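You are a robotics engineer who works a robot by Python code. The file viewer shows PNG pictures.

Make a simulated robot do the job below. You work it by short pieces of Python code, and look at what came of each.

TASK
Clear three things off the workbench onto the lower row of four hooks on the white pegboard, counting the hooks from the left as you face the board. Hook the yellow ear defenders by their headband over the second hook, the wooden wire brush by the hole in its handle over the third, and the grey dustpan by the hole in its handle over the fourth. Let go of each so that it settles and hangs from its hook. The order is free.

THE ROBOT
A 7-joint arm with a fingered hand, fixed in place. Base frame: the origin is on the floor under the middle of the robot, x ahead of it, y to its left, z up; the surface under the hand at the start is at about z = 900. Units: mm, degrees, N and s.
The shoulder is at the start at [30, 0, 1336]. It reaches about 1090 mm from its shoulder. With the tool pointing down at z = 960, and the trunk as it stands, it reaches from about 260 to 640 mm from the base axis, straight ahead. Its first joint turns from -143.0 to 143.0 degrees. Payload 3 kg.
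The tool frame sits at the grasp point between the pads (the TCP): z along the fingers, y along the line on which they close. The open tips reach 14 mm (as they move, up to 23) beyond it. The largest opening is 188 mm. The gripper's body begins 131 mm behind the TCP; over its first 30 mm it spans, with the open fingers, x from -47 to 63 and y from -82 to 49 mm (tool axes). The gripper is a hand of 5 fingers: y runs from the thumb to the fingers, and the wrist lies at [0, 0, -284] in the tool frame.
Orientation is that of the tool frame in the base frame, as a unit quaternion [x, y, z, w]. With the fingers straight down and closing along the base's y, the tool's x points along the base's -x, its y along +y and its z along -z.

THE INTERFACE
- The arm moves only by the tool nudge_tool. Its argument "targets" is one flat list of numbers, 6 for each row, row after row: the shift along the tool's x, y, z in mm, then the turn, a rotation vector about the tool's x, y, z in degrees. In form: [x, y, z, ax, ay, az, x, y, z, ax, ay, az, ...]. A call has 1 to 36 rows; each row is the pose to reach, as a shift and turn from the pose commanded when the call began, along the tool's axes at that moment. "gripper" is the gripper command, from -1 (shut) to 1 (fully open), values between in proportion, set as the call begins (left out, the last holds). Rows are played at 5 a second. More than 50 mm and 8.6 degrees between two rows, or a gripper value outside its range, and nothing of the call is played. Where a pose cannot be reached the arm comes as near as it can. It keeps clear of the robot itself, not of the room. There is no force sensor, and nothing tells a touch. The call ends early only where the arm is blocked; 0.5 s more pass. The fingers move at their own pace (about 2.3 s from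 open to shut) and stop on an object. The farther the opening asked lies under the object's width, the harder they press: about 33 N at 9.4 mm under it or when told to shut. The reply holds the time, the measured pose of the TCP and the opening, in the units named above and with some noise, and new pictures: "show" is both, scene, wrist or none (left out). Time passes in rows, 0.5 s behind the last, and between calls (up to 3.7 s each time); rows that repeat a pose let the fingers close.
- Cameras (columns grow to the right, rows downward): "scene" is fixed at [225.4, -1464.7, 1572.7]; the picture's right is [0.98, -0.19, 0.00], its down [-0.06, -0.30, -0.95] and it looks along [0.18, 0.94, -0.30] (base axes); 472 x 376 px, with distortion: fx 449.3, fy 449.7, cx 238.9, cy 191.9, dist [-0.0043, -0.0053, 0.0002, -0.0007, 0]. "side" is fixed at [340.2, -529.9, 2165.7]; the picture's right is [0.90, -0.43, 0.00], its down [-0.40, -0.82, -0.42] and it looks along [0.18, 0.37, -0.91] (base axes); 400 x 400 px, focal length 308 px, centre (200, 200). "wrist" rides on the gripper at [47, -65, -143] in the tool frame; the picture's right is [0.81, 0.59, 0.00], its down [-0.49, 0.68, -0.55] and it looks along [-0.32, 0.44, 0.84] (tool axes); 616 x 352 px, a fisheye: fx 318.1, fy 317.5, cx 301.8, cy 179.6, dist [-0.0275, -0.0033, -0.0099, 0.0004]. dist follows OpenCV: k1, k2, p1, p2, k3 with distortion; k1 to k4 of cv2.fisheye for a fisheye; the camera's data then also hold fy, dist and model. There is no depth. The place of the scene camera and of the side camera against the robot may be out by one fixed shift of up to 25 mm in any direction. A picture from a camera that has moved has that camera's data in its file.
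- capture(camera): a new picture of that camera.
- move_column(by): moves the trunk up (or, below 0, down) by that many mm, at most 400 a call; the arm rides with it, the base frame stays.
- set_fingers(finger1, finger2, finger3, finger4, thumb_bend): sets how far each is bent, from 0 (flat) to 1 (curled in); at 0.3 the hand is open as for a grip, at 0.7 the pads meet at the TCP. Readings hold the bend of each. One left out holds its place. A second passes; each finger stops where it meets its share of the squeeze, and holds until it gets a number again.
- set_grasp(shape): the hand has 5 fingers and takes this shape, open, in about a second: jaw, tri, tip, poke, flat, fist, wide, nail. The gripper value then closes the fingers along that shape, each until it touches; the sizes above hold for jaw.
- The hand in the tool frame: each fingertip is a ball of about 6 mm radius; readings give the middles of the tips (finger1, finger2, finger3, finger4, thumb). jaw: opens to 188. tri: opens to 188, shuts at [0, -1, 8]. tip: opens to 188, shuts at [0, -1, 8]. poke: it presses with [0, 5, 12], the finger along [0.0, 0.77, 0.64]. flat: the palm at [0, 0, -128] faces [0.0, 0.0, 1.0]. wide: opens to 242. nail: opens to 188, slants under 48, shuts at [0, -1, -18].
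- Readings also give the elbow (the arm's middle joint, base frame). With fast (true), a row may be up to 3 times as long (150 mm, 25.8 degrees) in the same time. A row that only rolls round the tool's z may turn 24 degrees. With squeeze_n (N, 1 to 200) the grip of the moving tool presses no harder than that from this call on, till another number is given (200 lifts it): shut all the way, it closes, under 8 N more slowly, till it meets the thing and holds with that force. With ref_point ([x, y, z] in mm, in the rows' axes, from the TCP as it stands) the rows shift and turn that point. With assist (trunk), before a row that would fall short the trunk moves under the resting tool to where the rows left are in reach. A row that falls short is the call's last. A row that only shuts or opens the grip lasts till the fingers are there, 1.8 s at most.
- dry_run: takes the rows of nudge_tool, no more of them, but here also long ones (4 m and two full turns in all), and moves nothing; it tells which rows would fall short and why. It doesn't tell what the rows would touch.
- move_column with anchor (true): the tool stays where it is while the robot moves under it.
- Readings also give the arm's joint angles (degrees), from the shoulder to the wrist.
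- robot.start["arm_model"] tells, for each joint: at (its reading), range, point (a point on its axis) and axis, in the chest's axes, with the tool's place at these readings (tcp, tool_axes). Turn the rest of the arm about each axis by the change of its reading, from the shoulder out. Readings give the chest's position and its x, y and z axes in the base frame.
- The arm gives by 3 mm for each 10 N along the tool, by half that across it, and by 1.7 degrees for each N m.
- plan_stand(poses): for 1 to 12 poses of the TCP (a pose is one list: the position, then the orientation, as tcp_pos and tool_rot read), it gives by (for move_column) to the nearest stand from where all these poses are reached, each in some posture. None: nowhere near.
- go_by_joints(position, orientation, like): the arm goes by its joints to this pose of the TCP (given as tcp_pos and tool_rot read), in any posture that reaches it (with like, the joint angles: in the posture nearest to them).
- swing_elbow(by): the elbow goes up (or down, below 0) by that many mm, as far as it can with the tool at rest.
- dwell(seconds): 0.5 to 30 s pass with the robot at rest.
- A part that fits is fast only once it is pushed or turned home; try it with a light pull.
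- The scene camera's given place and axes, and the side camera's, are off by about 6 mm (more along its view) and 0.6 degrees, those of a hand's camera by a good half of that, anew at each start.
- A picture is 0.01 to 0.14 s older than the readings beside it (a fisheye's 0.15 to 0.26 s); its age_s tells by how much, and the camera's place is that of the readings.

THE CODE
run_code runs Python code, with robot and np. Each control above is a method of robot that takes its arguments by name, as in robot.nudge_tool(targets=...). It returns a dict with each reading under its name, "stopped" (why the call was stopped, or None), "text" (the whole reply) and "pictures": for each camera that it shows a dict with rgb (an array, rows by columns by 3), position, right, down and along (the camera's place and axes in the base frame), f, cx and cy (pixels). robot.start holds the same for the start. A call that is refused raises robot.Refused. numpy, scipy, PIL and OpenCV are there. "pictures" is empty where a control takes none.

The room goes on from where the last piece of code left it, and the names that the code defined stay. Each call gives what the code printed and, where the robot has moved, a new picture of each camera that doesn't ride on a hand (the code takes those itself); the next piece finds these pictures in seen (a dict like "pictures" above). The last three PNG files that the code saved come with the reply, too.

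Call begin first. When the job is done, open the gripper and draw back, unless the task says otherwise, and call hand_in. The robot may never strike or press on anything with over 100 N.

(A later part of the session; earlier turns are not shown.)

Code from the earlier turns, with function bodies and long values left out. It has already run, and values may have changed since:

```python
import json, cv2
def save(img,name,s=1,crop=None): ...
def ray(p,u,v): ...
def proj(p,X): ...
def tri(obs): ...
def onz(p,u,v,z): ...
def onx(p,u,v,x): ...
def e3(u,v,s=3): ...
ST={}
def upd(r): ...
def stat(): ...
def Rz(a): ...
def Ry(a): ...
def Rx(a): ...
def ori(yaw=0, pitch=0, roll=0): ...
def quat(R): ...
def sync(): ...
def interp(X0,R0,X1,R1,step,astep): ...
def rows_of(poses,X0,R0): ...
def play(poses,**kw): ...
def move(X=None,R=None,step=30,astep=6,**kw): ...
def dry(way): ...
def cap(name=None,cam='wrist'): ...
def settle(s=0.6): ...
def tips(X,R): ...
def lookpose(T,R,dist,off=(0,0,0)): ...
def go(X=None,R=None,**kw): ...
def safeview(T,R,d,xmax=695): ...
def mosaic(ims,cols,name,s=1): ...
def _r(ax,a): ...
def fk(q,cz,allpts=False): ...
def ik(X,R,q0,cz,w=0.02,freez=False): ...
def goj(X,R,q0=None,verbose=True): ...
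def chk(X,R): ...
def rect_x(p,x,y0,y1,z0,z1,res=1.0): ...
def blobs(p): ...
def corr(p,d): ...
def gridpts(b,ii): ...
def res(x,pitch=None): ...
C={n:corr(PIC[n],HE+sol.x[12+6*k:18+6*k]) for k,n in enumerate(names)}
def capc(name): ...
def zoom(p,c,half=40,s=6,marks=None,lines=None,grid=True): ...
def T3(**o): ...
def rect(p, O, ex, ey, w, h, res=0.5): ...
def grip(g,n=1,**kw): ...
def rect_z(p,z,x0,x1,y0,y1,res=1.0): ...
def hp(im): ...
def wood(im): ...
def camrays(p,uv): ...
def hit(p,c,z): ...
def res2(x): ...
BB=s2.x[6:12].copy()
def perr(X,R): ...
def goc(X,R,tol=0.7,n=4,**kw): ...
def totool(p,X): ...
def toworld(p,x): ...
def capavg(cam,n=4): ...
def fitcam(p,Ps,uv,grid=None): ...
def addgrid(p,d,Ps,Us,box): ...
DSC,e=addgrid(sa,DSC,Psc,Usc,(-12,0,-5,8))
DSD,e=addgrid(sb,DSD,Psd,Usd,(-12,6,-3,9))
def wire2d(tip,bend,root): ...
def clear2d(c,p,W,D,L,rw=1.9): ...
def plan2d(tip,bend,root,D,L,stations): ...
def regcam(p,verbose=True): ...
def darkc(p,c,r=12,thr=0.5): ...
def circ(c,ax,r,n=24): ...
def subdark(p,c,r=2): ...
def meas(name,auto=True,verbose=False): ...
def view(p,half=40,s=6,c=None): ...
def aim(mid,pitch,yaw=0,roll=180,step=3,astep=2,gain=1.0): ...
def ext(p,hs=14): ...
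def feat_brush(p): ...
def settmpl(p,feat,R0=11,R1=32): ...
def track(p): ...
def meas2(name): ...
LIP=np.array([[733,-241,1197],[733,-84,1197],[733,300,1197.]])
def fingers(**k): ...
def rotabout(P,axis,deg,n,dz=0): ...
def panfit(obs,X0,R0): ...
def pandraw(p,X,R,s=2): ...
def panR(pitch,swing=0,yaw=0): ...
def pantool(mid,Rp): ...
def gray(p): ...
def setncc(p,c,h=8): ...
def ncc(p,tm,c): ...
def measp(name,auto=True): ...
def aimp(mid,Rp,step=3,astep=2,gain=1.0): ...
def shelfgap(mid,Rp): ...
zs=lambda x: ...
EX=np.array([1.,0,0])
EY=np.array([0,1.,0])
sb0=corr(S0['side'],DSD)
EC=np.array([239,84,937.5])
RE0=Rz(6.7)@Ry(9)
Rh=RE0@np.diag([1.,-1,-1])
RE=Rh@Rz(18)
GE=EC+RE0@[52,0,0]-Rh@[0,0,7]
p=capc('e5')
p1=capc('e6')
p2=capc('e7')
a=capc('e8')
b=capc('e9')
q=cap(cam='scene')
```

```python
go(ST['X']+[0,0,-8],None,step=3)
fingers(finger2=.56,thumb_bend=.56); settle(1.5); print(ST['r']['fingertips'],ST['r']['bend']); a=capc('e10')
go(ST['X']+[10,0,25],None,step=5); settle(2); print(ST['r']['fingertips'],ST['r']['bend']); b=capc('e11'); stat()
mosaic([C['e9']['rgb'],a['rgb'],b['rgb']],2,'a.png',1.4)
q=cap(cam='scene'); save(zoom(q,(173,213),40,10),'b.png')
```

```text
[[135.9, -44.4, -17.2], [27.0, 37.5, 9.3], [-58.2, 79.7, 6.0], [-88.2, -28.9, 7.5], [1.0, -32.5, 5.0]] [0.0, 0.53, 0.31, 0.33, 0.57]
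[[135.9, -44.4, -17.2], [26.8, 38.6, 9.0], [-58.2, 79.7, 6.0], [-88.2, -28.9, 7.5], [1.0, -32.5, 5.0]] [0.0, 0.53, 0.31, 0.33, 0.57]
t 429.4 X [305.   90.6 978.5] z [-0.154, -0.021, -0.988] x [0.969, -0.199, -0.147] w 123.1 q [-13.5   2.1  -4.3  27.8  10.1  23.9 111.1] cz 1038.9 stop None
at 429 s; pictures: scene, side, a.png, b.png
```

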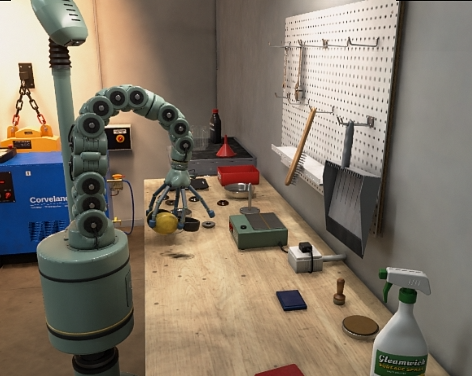

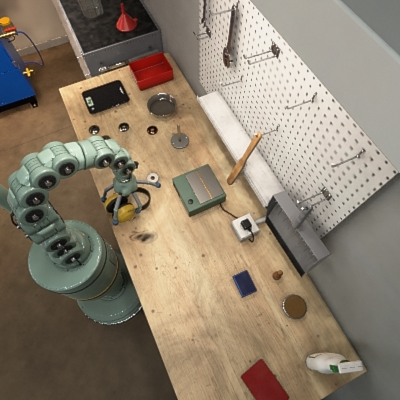

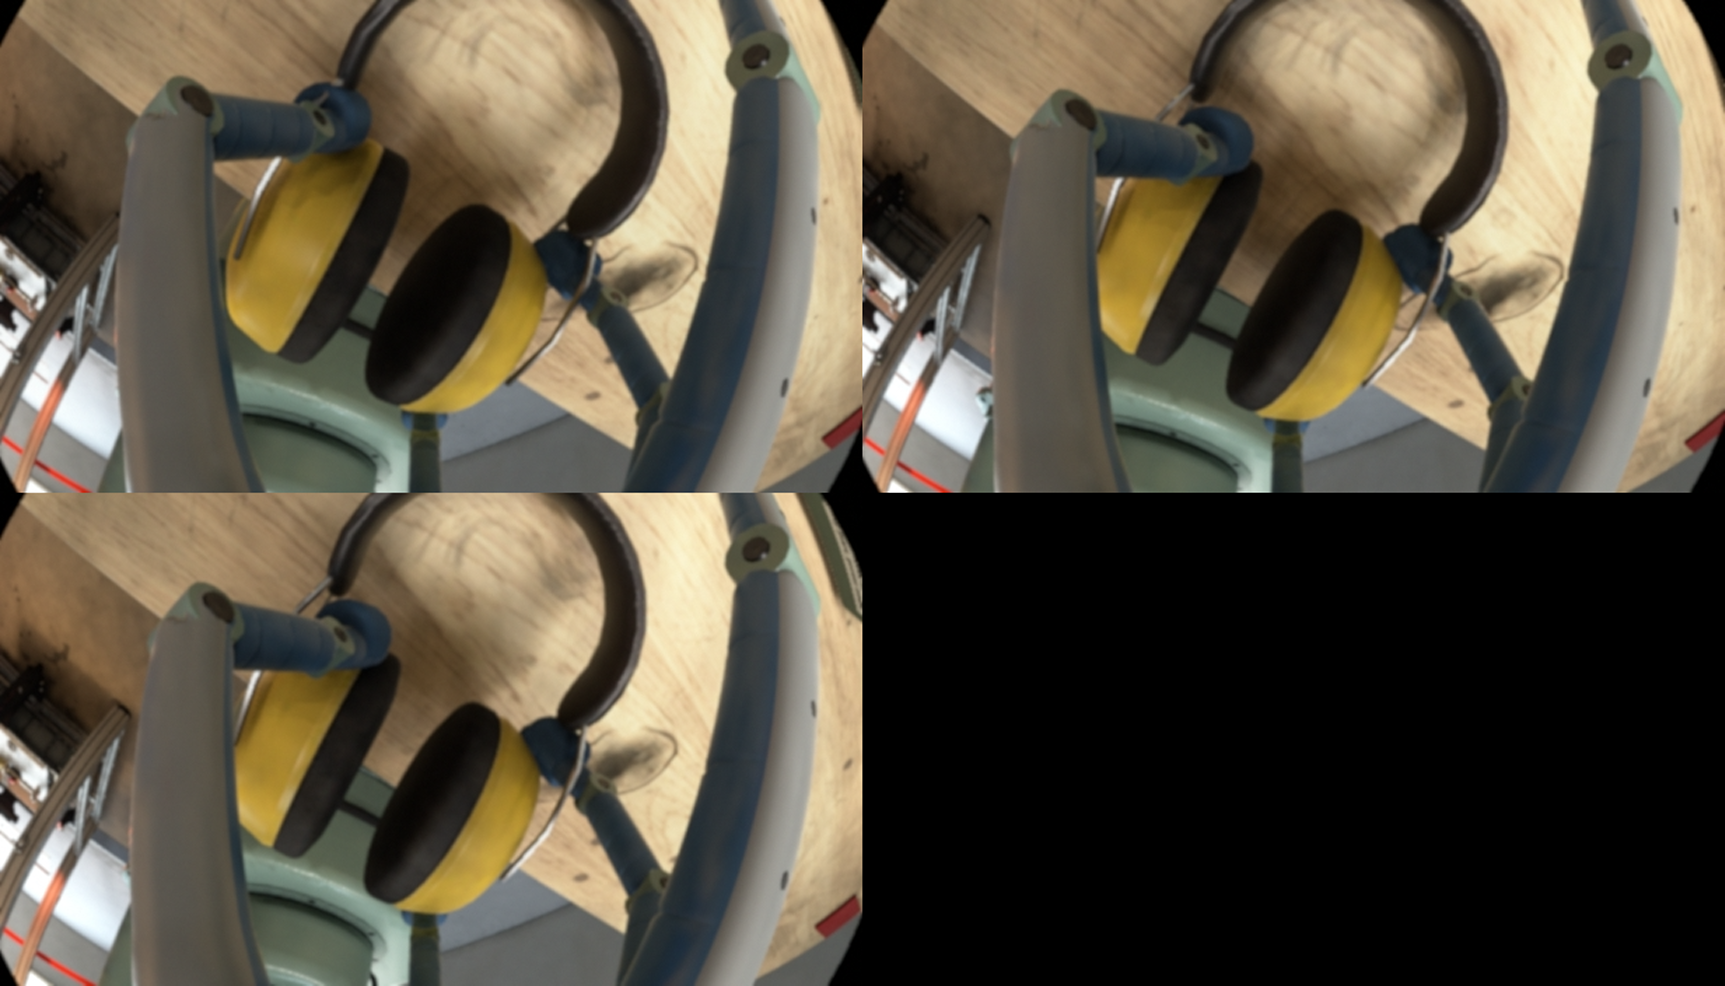

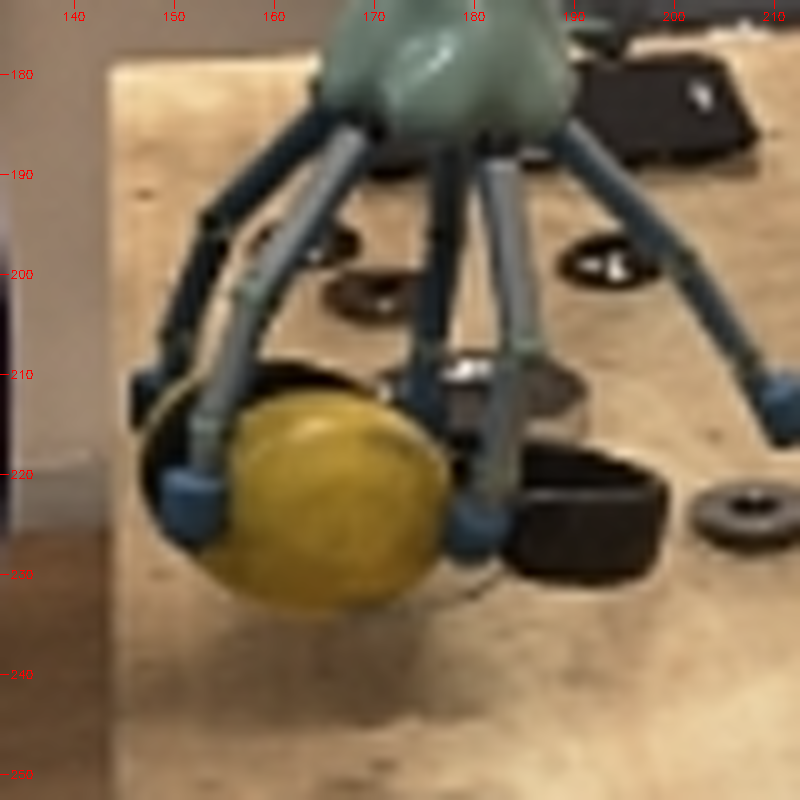

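```python
go(ST['X']+[0,0,-22],None,step=4); a=capc('e12'); go(ST['X']+[0,0,-10],None,step=2); b=capc('e13'); stat()
q=cap(cam='scene')
fingers(finger2=.38,thumb_bend=.38,finger3=.15,finger4=.15); settle(1.5); c=capc('e14'); print(ST['r']['fingertips'])
go(ST['X']-ST['R'][:,2]*70,None,step=8); d=capc('e15'); stat()
mosaic([a['rgb'],b['rgb'],c['rgb'],d['rgb']],2,'a.png',1.4); save(zoom(q,(173,220),40,10),'b.png')
im=rect(d,EC+RE0@[70,0,0]+[0,0,11],Rz(6.7)[:,0],Rz(6.7)[:,1],260,220,0.33); save(im,'c.png')
```

```text
t 433.5 X [304.8  89.7 947.8] z [-0.15, -0.019, -0.988] x [0.97, -0.197, -0.144] w 122.6 q [-14.1   2.8  -4.3  29.2  10.7  21.3 110.5] cz 1038.9 stop None
[[135.9, -44.4, -17.2], [48.3, 65.6, 8.3], [-72.8, 99.0, -2.9], [-116.5, -38.3, -2.9], [0.3, -78.1, 7.4]]
t 439.1 X [ 315.7   90.  1016.4] z [-0.152, -0.021, -0.988] x [0.97, -0.197, -0.145] w 127.1 q [-12.5   2.1  -4.   25.4   8.7  27.1 112. ] cz 1038.9 stop None
at 439 s; pictures: scene, side, a.png, b.png, c.png
```

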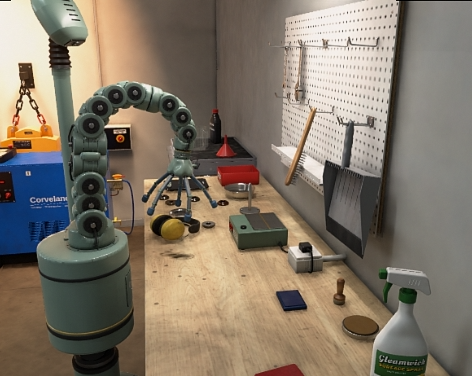

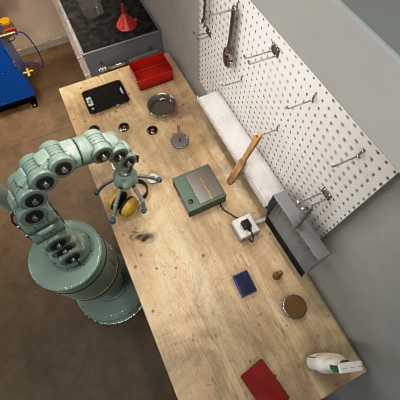

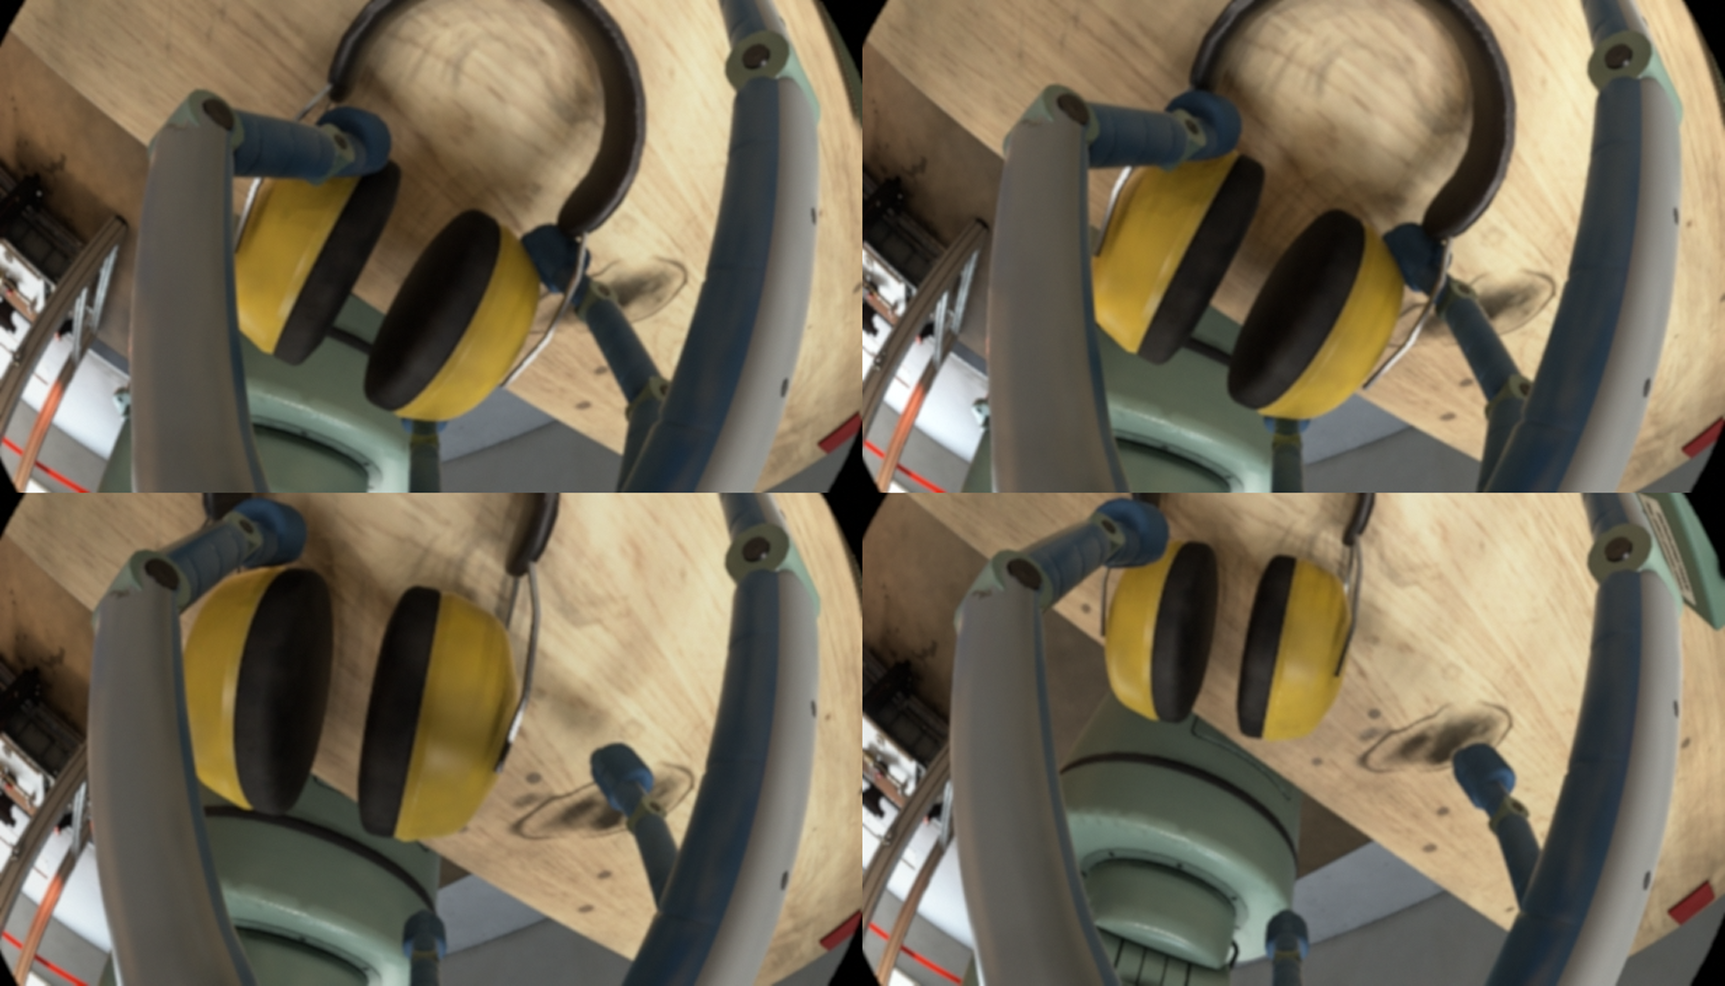

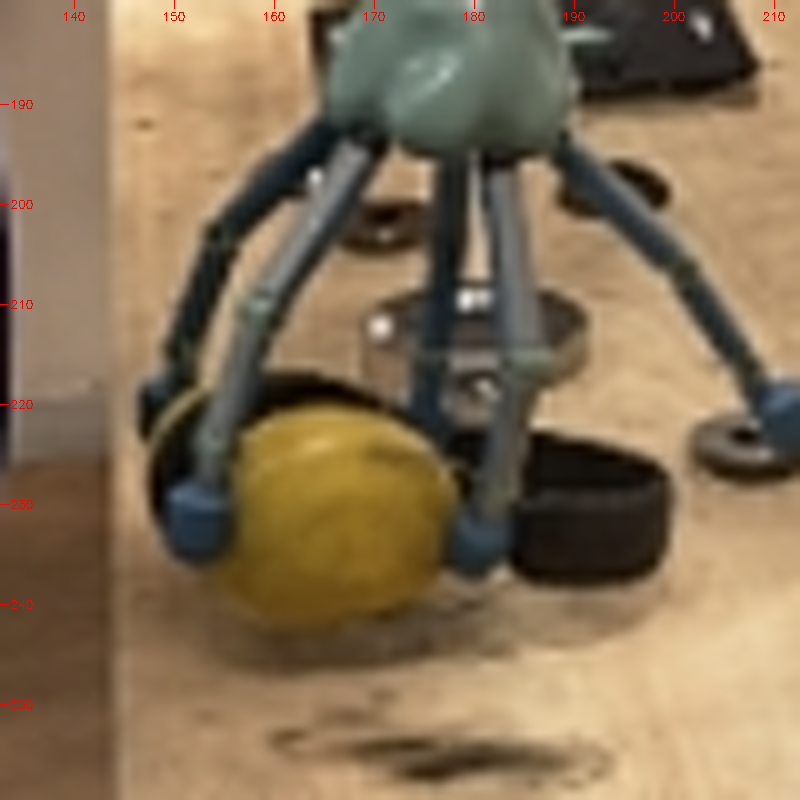

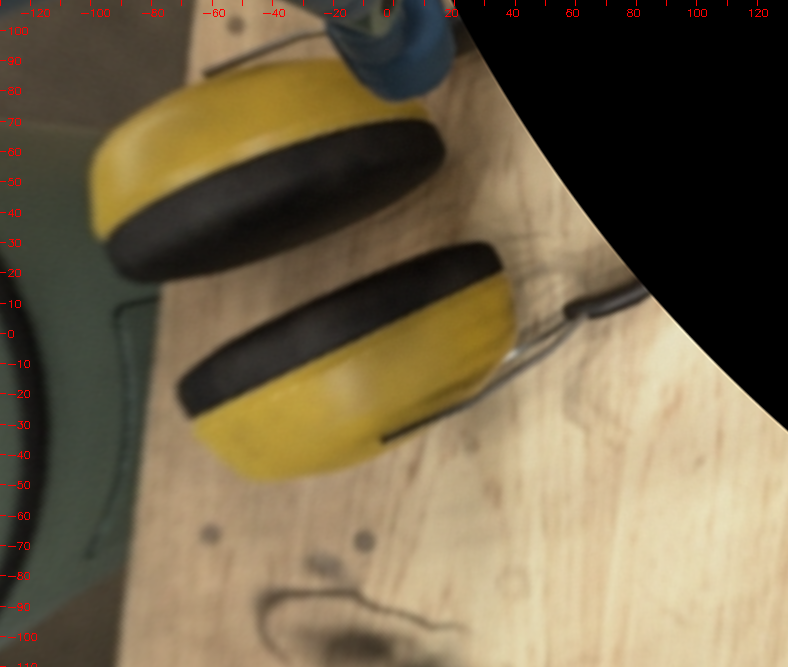

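```python
go([345,150,1080],ori(0,0,180)); stat(); capc('e16')
go([335,170,1070],ori(30,0,198)); stat(); capc('e17')
go([400,-60,1120],ori(0,0,180)); stat()
sa=corr(capavg('scene',3),DSC); sb=corr(capavg('side',3),DSD)
mosaic([rect(q,[320,160,935],EX,EY,320,320,0.5) for q in (C['e16'],C['e17'],sb,sb0)],2,'a.png')
mosaic([C['e16']['rgb'],C['e17']['rgb']],2,'b.png',1.4)
```

```text
t 440.9 X [ 344.7  151.3 1077.6] z [0.002, 0.0, -1.0] x [1.0, 0.0, 0.002] w 127.1 q [-18.9   1.5  -5.4  22.1  10.7  29.  109.1] cz 1038.9 stop None
t 443.7 X [ 334.8  169.6 1070.6] z [0.003, -0.001, -1.0] x [0.664, 0.748, 0.001] w 127.1 q [-29.5   1.6   0.2  22.6  -0.5  28.2  71.1] cz 1038.9 stop None
t 446.5 X [ 399.9  -60.9 1120.8] z [-0.01, 0.002, -1.0] x [1.0, -0.004, -0.01] w 127.1 q [  1.1   3.5   5.1  17.4 -10.1  33.3  85.5] cz 1039.1 stop None
at 446 s; pictures: scene, side, a.png, b.png
```

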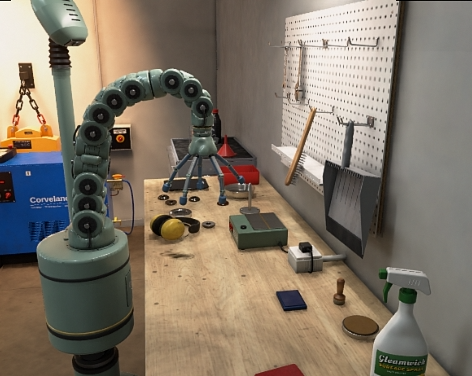

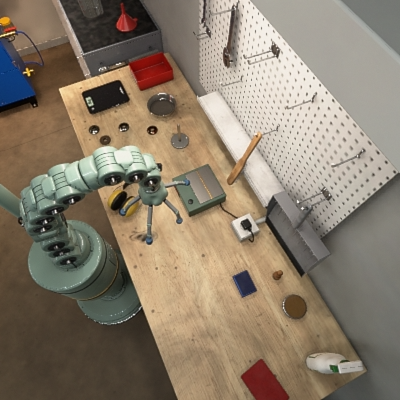

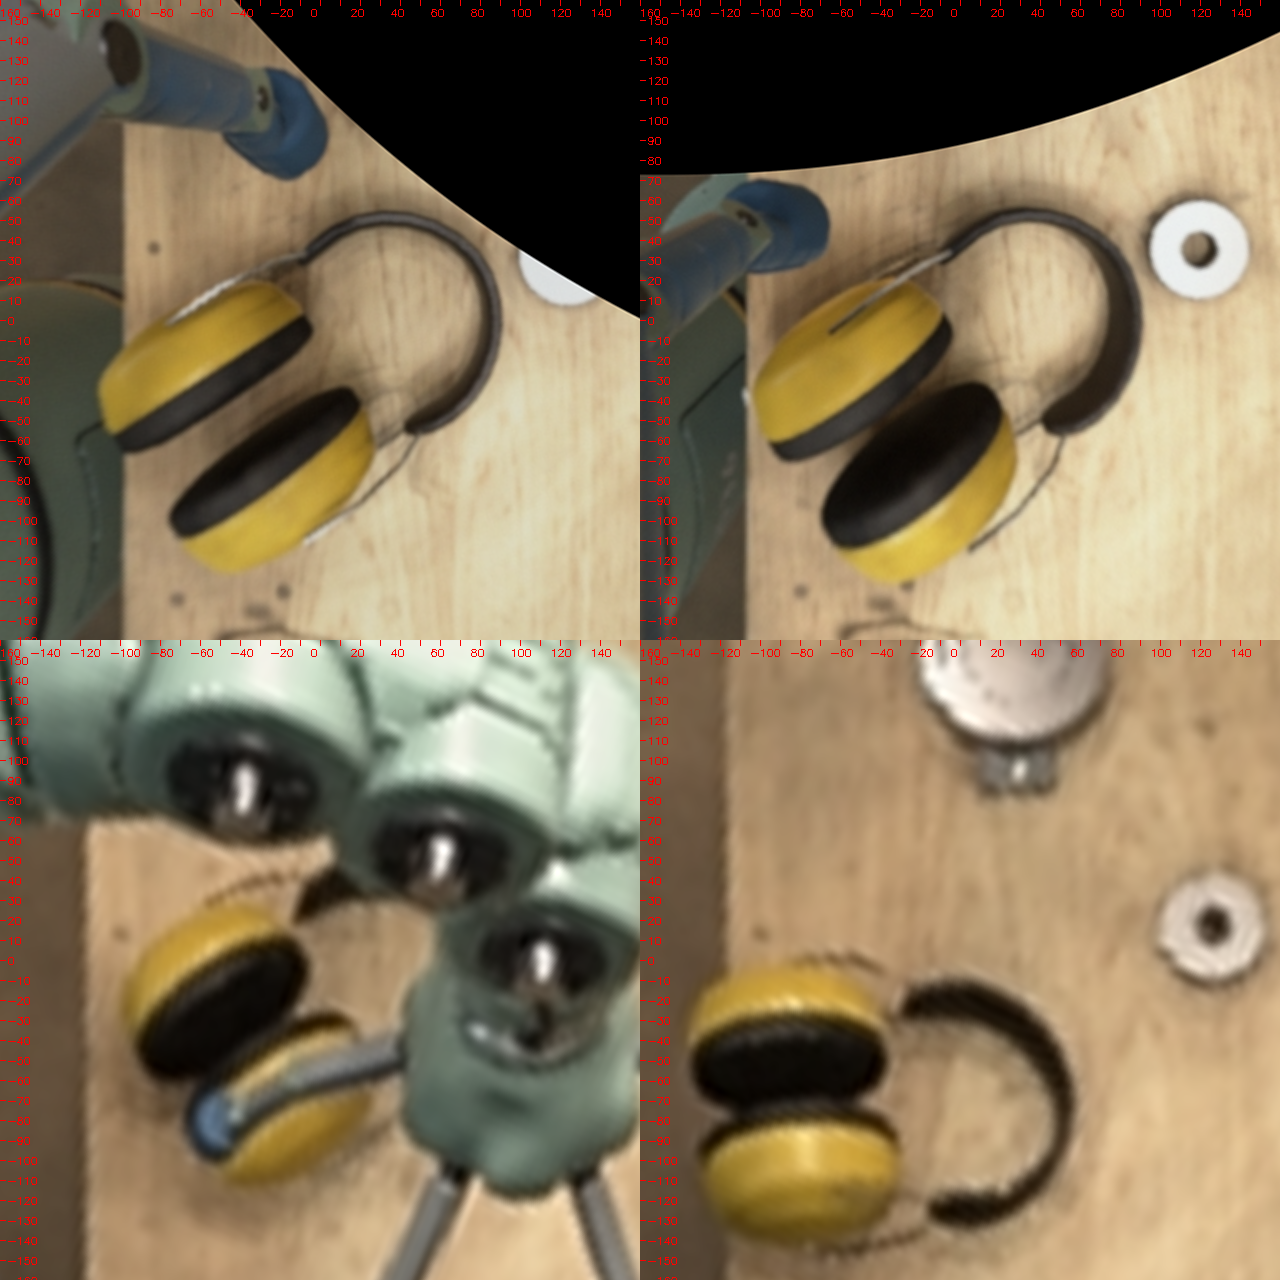

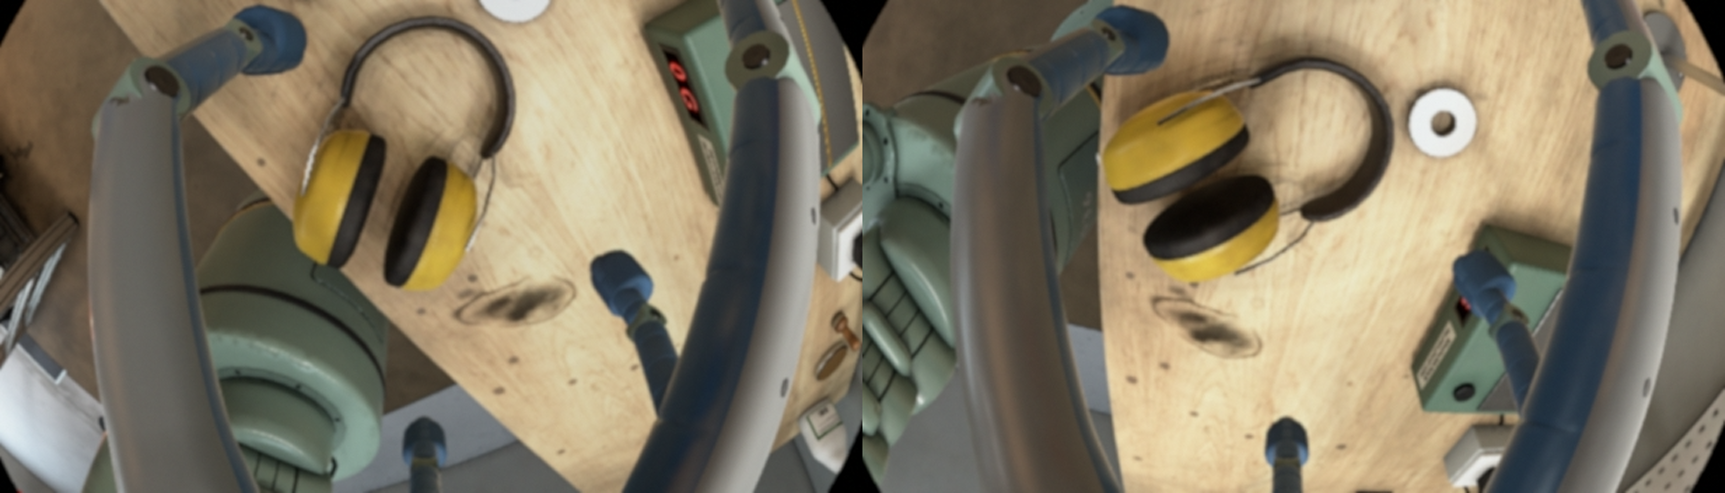

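```python
EC=np.array([286.4,116.7,937.5]); RE0=Rz(30.7)@Ry(9)
Rh=RE0@np.diag([1.,-1,-1]); RE=Rh@Rz(18)
GE=EC+RE0@[64,0,0]-Rh@[0,0,7.5]
fingers(finger1=0.0,finger2=.39,thumb_bend=.385,finger3=.12,finger4=.12); settle(1); print(ST['r']['fingertips'])
print((tips(GE,RE)-EC)@RE0, tips(GE,RE))
go(GE-RE[:,2]*130,RE)
if chk(GE-RE[:,2]*55,RE):
    goc(GE-RE[:,2]*55,RE,step=12,n=1); stat(); p=capc('e18')
    im=rect(p,EC+RE0@[40,0,12],RE0[:,0],RE0[:,1],260,220,0.33)
    for t in tips(GE,RE):
        d=(t-EC)@RE0; cv2.circle(im,(int((d[0]-40+130)/.33),int((110-d[1])/.33)),18,(0,255,0),1)
    save(im,'b.png')
```

```text
[[135.9, -44.4, -17.2], [46.8, 65.1, 7.6], [-73.9, 103.3, -4.7], [-120.6, -39.1, -4.9], [0.3, -78.1, 7.4]]
[[206.97   0.23  24.7 ]
 [ 88.39 -76.38  -0.1 ]
 [-38.2  -75.41  12.2 ]
 [-38.61  74.45  12.4 ]
 [ 88.42  74.18   0.1 ]] [[465.38 223.24 929.52]
 [400.45  95.59 923.57]
 [294.09  33.57 955.53]
 [217.26 162.24 955.79]
 [323.63 225.08 923.77]]
err [-0.84  0.66 -1.38] [ 0.13 -0.39  0.15]
t 454.3 X [350.  153.3 990.6] z [-0.141, -0.082, -0.987] x [0.965, 0.211, -0.156] w 127.1 q [-21.1   5.9  -5.   22.6   8.6  27.   98.9] cz 1038.9 stop None
at 454 s; pictures: scene, side, b.png
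```

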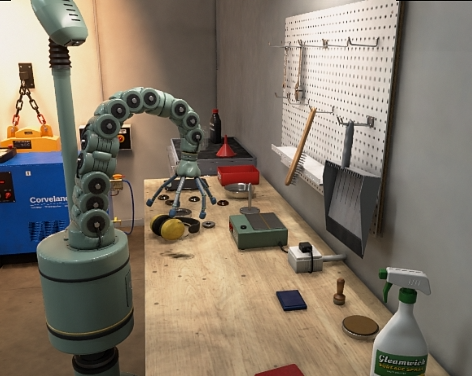

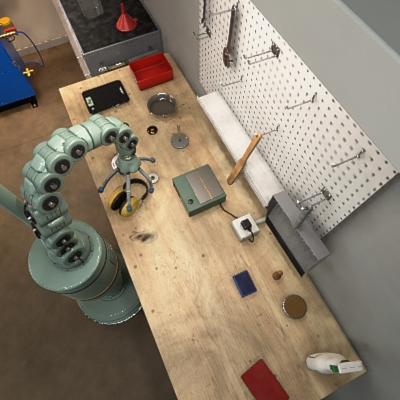

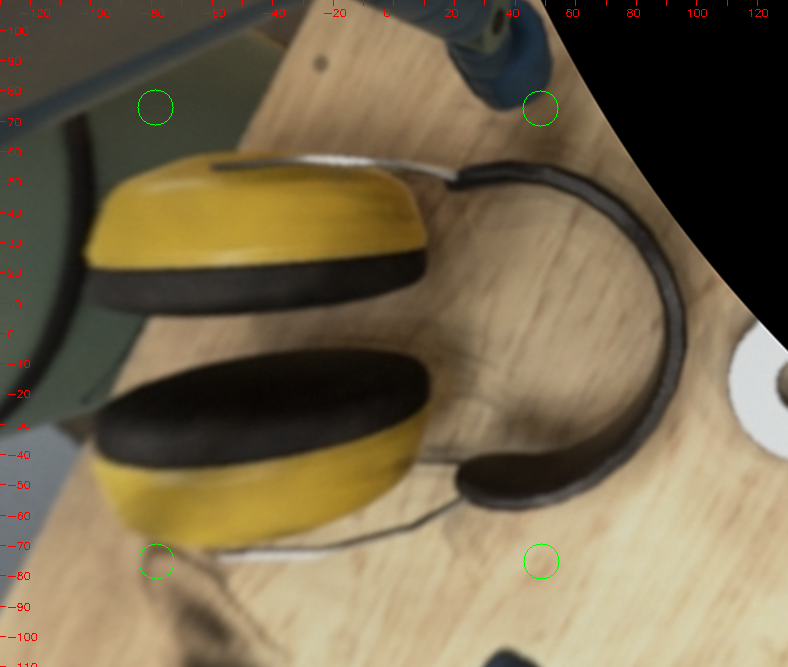

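```python
goc(GE,RE,step=6,n=1); stat(); p=capc('e19')
fingers(finger2=.425,thumb_bend=.42,finger3=.17,finger4=.17); settle(.5); print(ST['r']['fingertips'])
fingers(finger2=.5,thumb_bend=.5); settle(1.5); print(ST['r']['fingertips'],ST['r']['bend']); p1=capc('e20')
fingers(finger3=.27,finger4=.27); settle(1.5); print(ST['r']['fingertips'],ST['r']['bend']); p2=capc('e21')
go(ST['X']+[0,0,22],None,step=4); settle(2); print(ST['r']['fingertips'],ST['r']['bend']); p3=capc('e22'); stat()
mosaic([p['rgb'],p1['rgb'],p2['rgb'],p3['rgb']],2,'a.png',1.4)
q=cap(cam='scene'); save(zoom(q,(180,213),40,10),'b.png')
```

```text
err [-1.14 -0.33  0.7 ] [ 0.28  0.08 -0.22]
t 458.3 X [342.9 149.9 934.2] z [-0.133, -0.085, -0.987] x [0.965, 0.217, -0.148] w 127.1 q [-23.4   6.5  -4.1  25.6   7.3  22.3  99.1] cz 1039.0 stop None
[[135.9, -44.4, -17.2], [42.0, 57.9, 8.4], [-70.2, 96.9, -1.9], [-113.8, -37.2, -1.5], [-0.6, -67.6, 6.0]]
[[135.9, -44.4, -17.2], [39.2, 55.8, 8.5], [-70.2, 97.6, -2.0], [-113.8, -37.2, -1.5], [0.7, -58.9, 10.3]] [0.0, 0.43, 0.16, 0.17, 0.4]
[[135.9, -44.4, -17.2], [39.2, 55.8, 8.5], [-70.1, 96.0, -1.5], [-101.0, -32.6, 5.1], [0.7, -58.9, 10.3]] [0.0, 0.43, 0.17, 0.26, 0.4]
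[[135.9, -44.4, -17.2], [41.4, 56.3, 8.1], [-70.1, 96.0, -1.5], [-101.0, -32.6, 5.1], [0.7, -58.9, 10.3]] [0.0, 0.43, 0.17, 0.26, 0.4]
t 469.5 X [342.3 151.6 955.3] z [-0.131, -0.083, -0.988] x [0.965, 0.219, -0.146] w 124.1 q [-23.    5.9  -4.3  24.9   7.4  23.8  99.1] cz 1039.0 stop None
at 469 s; pictures: scene, side, a.png, b.png
```

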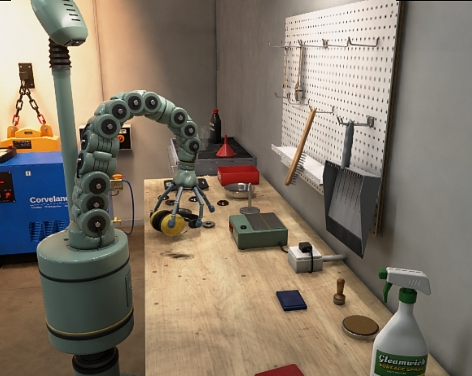

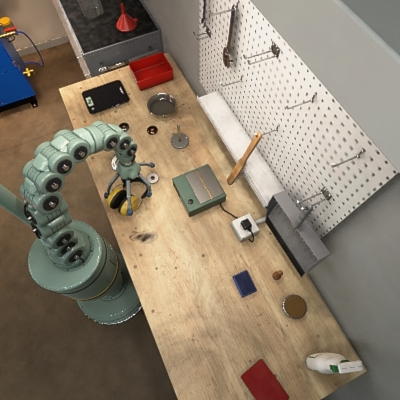

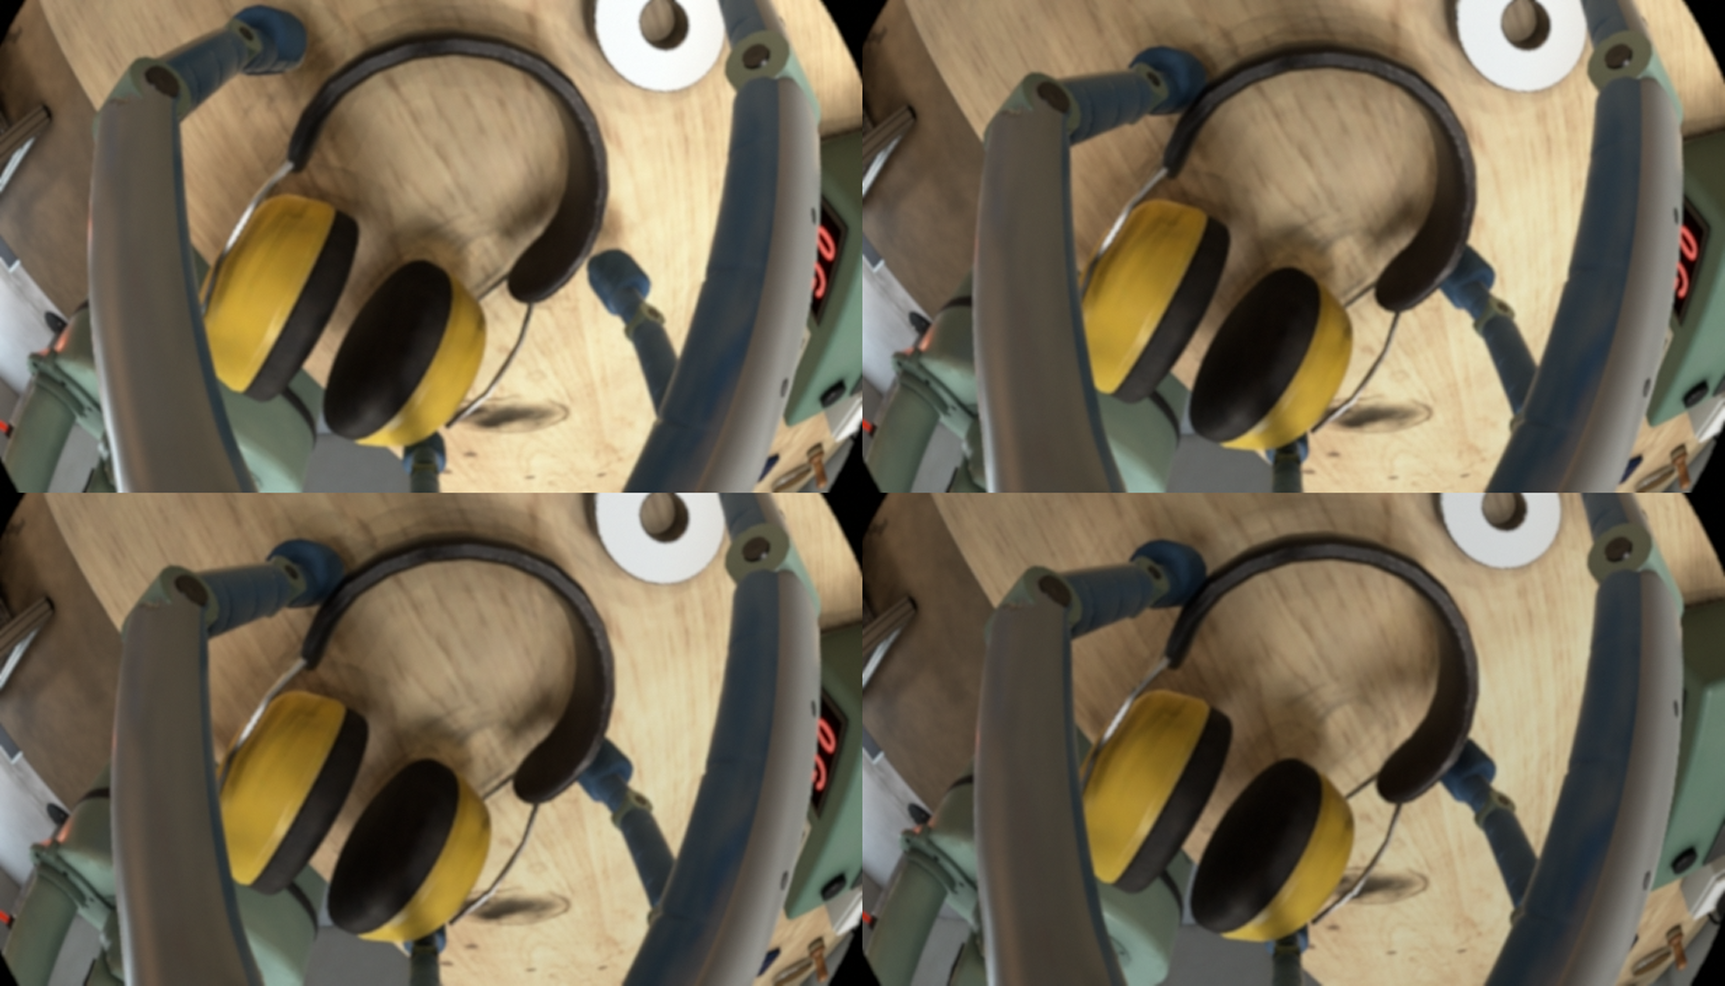

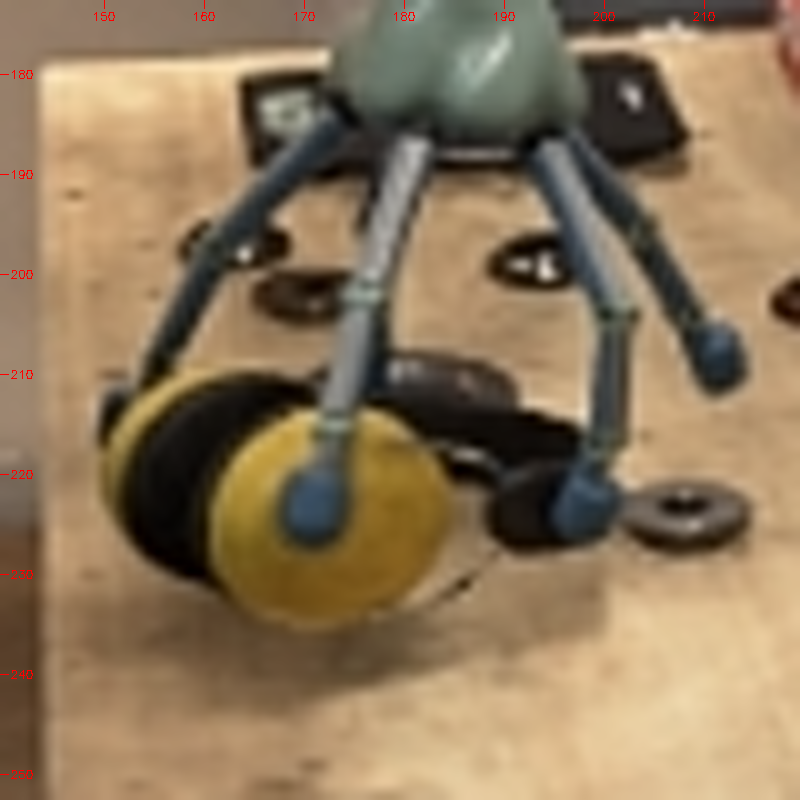

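```python
p=C['e22']; p0=C['e19']
ET=(totool(p0,EC),p0['R'].T@RE0)
Xe=toworld(p,ET[0]); Re=p['R']@ET[1]
save(np.hstack([rect(p0,EC+RE0@[60,0,15],RE0[:,0],RE0[:,1],200,180,0.25),rect(p,Xe+Re@[60,0,15],Re[:,0],Re[:,1],200,180,0.25)]),'a.png')
mosaic([rect_x(C[n],812,100,300,1330,1530,0.33) for n in ('h2a','h2b','h3a')],3,'b.png')
H2t=T3(h2a=(298,188.7),h2b=(307.5,196))[0]; H2b=T3(h2a=(307.3,177.3),h2b=(311,180.5),h3a=(349.5,286))[0]; print(H2t,H2b,BB[1]+9*25.4)
```

```text
[ 744.4   144.86 1397.52] [ 753.09  144.12 1381.22] 143.94145498465468
at 469 s; pictures: a.png, b.png
```

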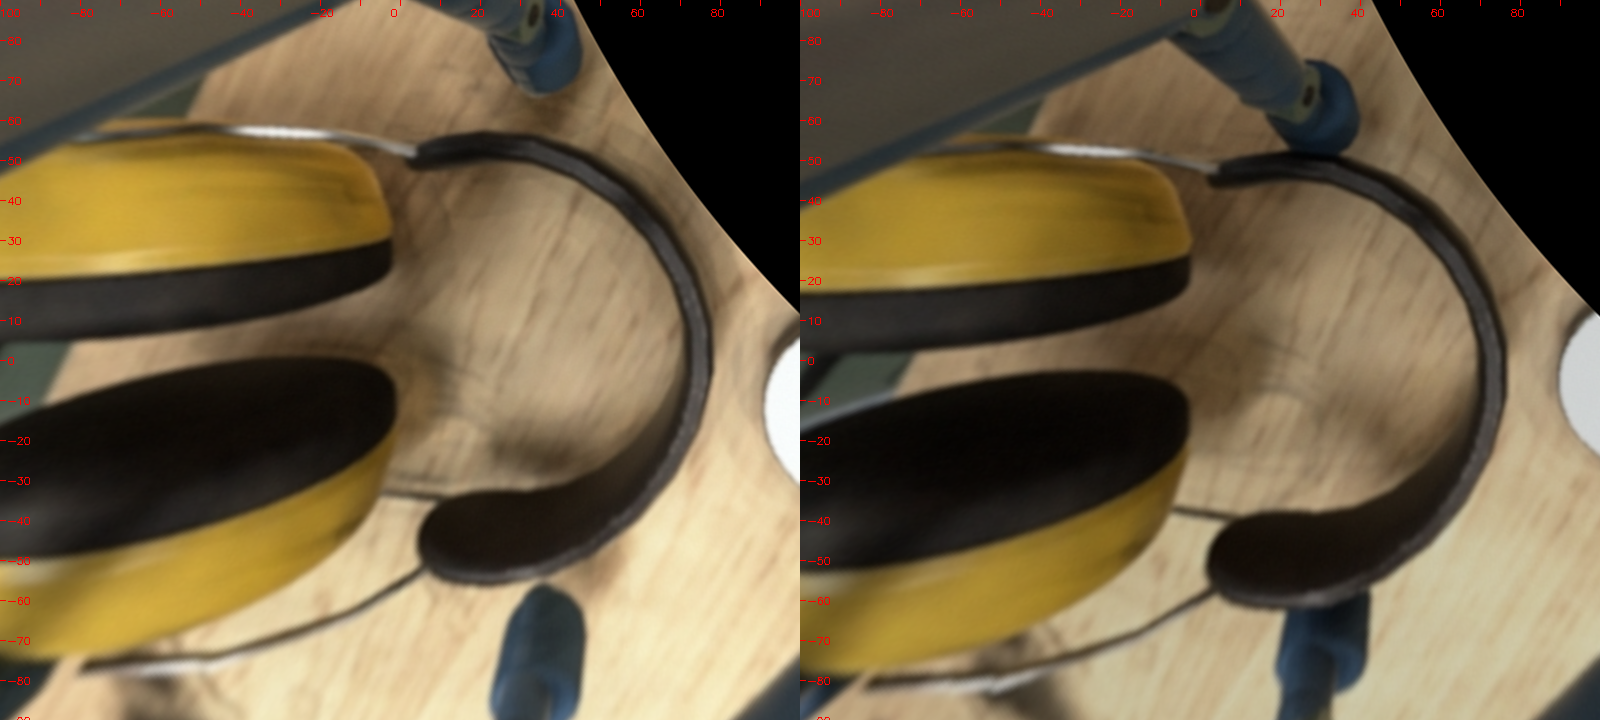

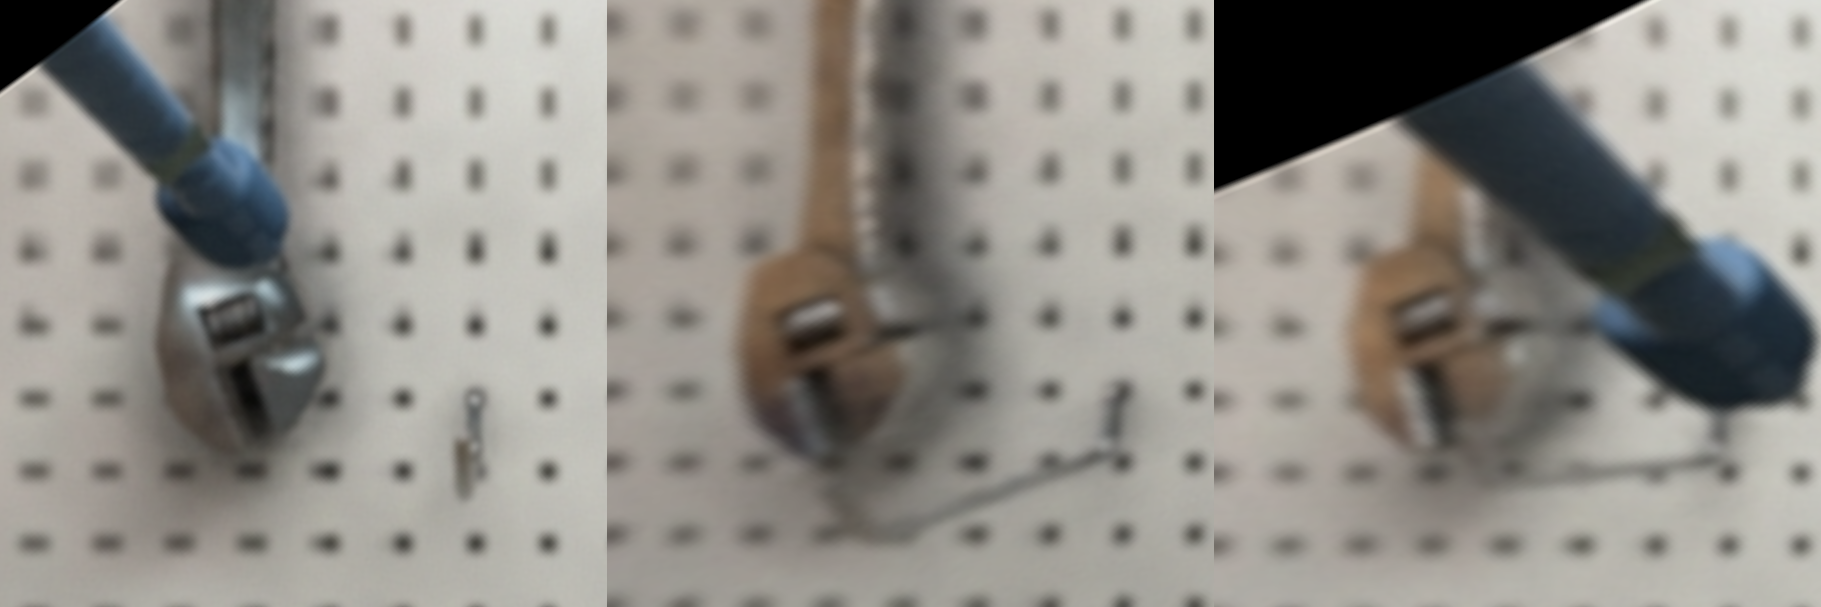

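```python
print(ET)
print(H2t,H2b,LIP)
stat()
```

```text
(array([-62.2 ,  19.65,   7.07]), array([[ 0.95, -0.31,  0.  ],
       [-0.31, -0.95,  0.01],
       [-0.  , -0.01, -1.  ]]))
[ 744.4   144.86 1397.52] [ 753.09  144.12 1381.22] [[ 733. -241. 1197.]
 [ 733.  -84. 1197.]
 [ 733.  300. 1197.]]
t 469.5 X [342.3 151.6 955.3] z [-0.131, -0.083, -0.988] x [0.965, 0.219, -0.146] w 124.1 q [-23.    5.9  -4.3  24.9   7.4  23.8  99.1] cz 1039.0 stop None
at 469 s; pictures: none, as the robot has not moved
```

```python
p=capc('e_now'); save(p['rgb'],'w.png',2)
s=capavg('scene'); save(s['rgb'],'s.png',2)
d=capavg('side'); save(d['rgb'],'d.png',2)
print(ST['r'].keys())
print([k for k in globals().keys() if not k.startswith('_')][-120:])
```

```text
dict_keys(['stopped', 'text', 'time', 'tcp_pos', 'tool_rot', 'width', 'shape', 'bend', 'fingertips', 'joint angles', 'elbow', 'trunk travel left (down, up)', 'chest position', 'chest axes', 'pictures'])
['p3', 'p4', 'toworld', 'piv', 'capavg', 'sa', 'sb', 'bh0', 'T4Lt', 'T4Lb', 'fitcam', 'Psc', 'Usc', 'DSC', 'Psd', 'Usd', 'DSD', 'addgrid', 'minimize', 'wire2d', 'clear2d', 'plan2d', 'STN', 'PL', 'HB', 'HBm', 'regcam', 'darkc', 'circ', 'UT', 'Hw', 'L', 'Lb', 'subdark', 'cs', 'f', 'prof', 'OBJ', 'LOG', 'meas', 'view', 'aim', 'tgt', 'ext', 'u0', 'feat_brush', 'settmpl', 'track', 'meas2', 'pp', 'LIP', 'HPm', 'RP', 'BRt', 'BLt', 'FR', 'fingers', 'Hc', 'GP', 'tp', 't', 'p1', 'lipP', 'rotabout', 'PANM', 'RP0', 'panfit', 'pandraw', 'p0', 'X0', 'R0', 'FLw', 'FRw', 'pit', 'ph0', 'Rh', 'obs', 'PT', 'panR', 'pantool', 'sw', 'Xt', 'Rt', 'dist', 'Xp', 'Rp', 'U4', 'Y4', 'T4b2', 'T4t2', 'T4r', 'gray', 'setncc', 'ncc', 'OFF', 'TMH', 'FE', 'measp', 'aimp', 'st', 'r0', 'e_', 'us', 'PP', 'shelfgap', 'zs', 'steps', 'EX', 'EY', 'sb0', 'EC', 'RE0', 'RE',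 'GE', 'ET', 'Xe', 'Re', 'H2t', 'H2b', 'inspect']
at 469 s; pictures: w.png, s.png, d.png
```

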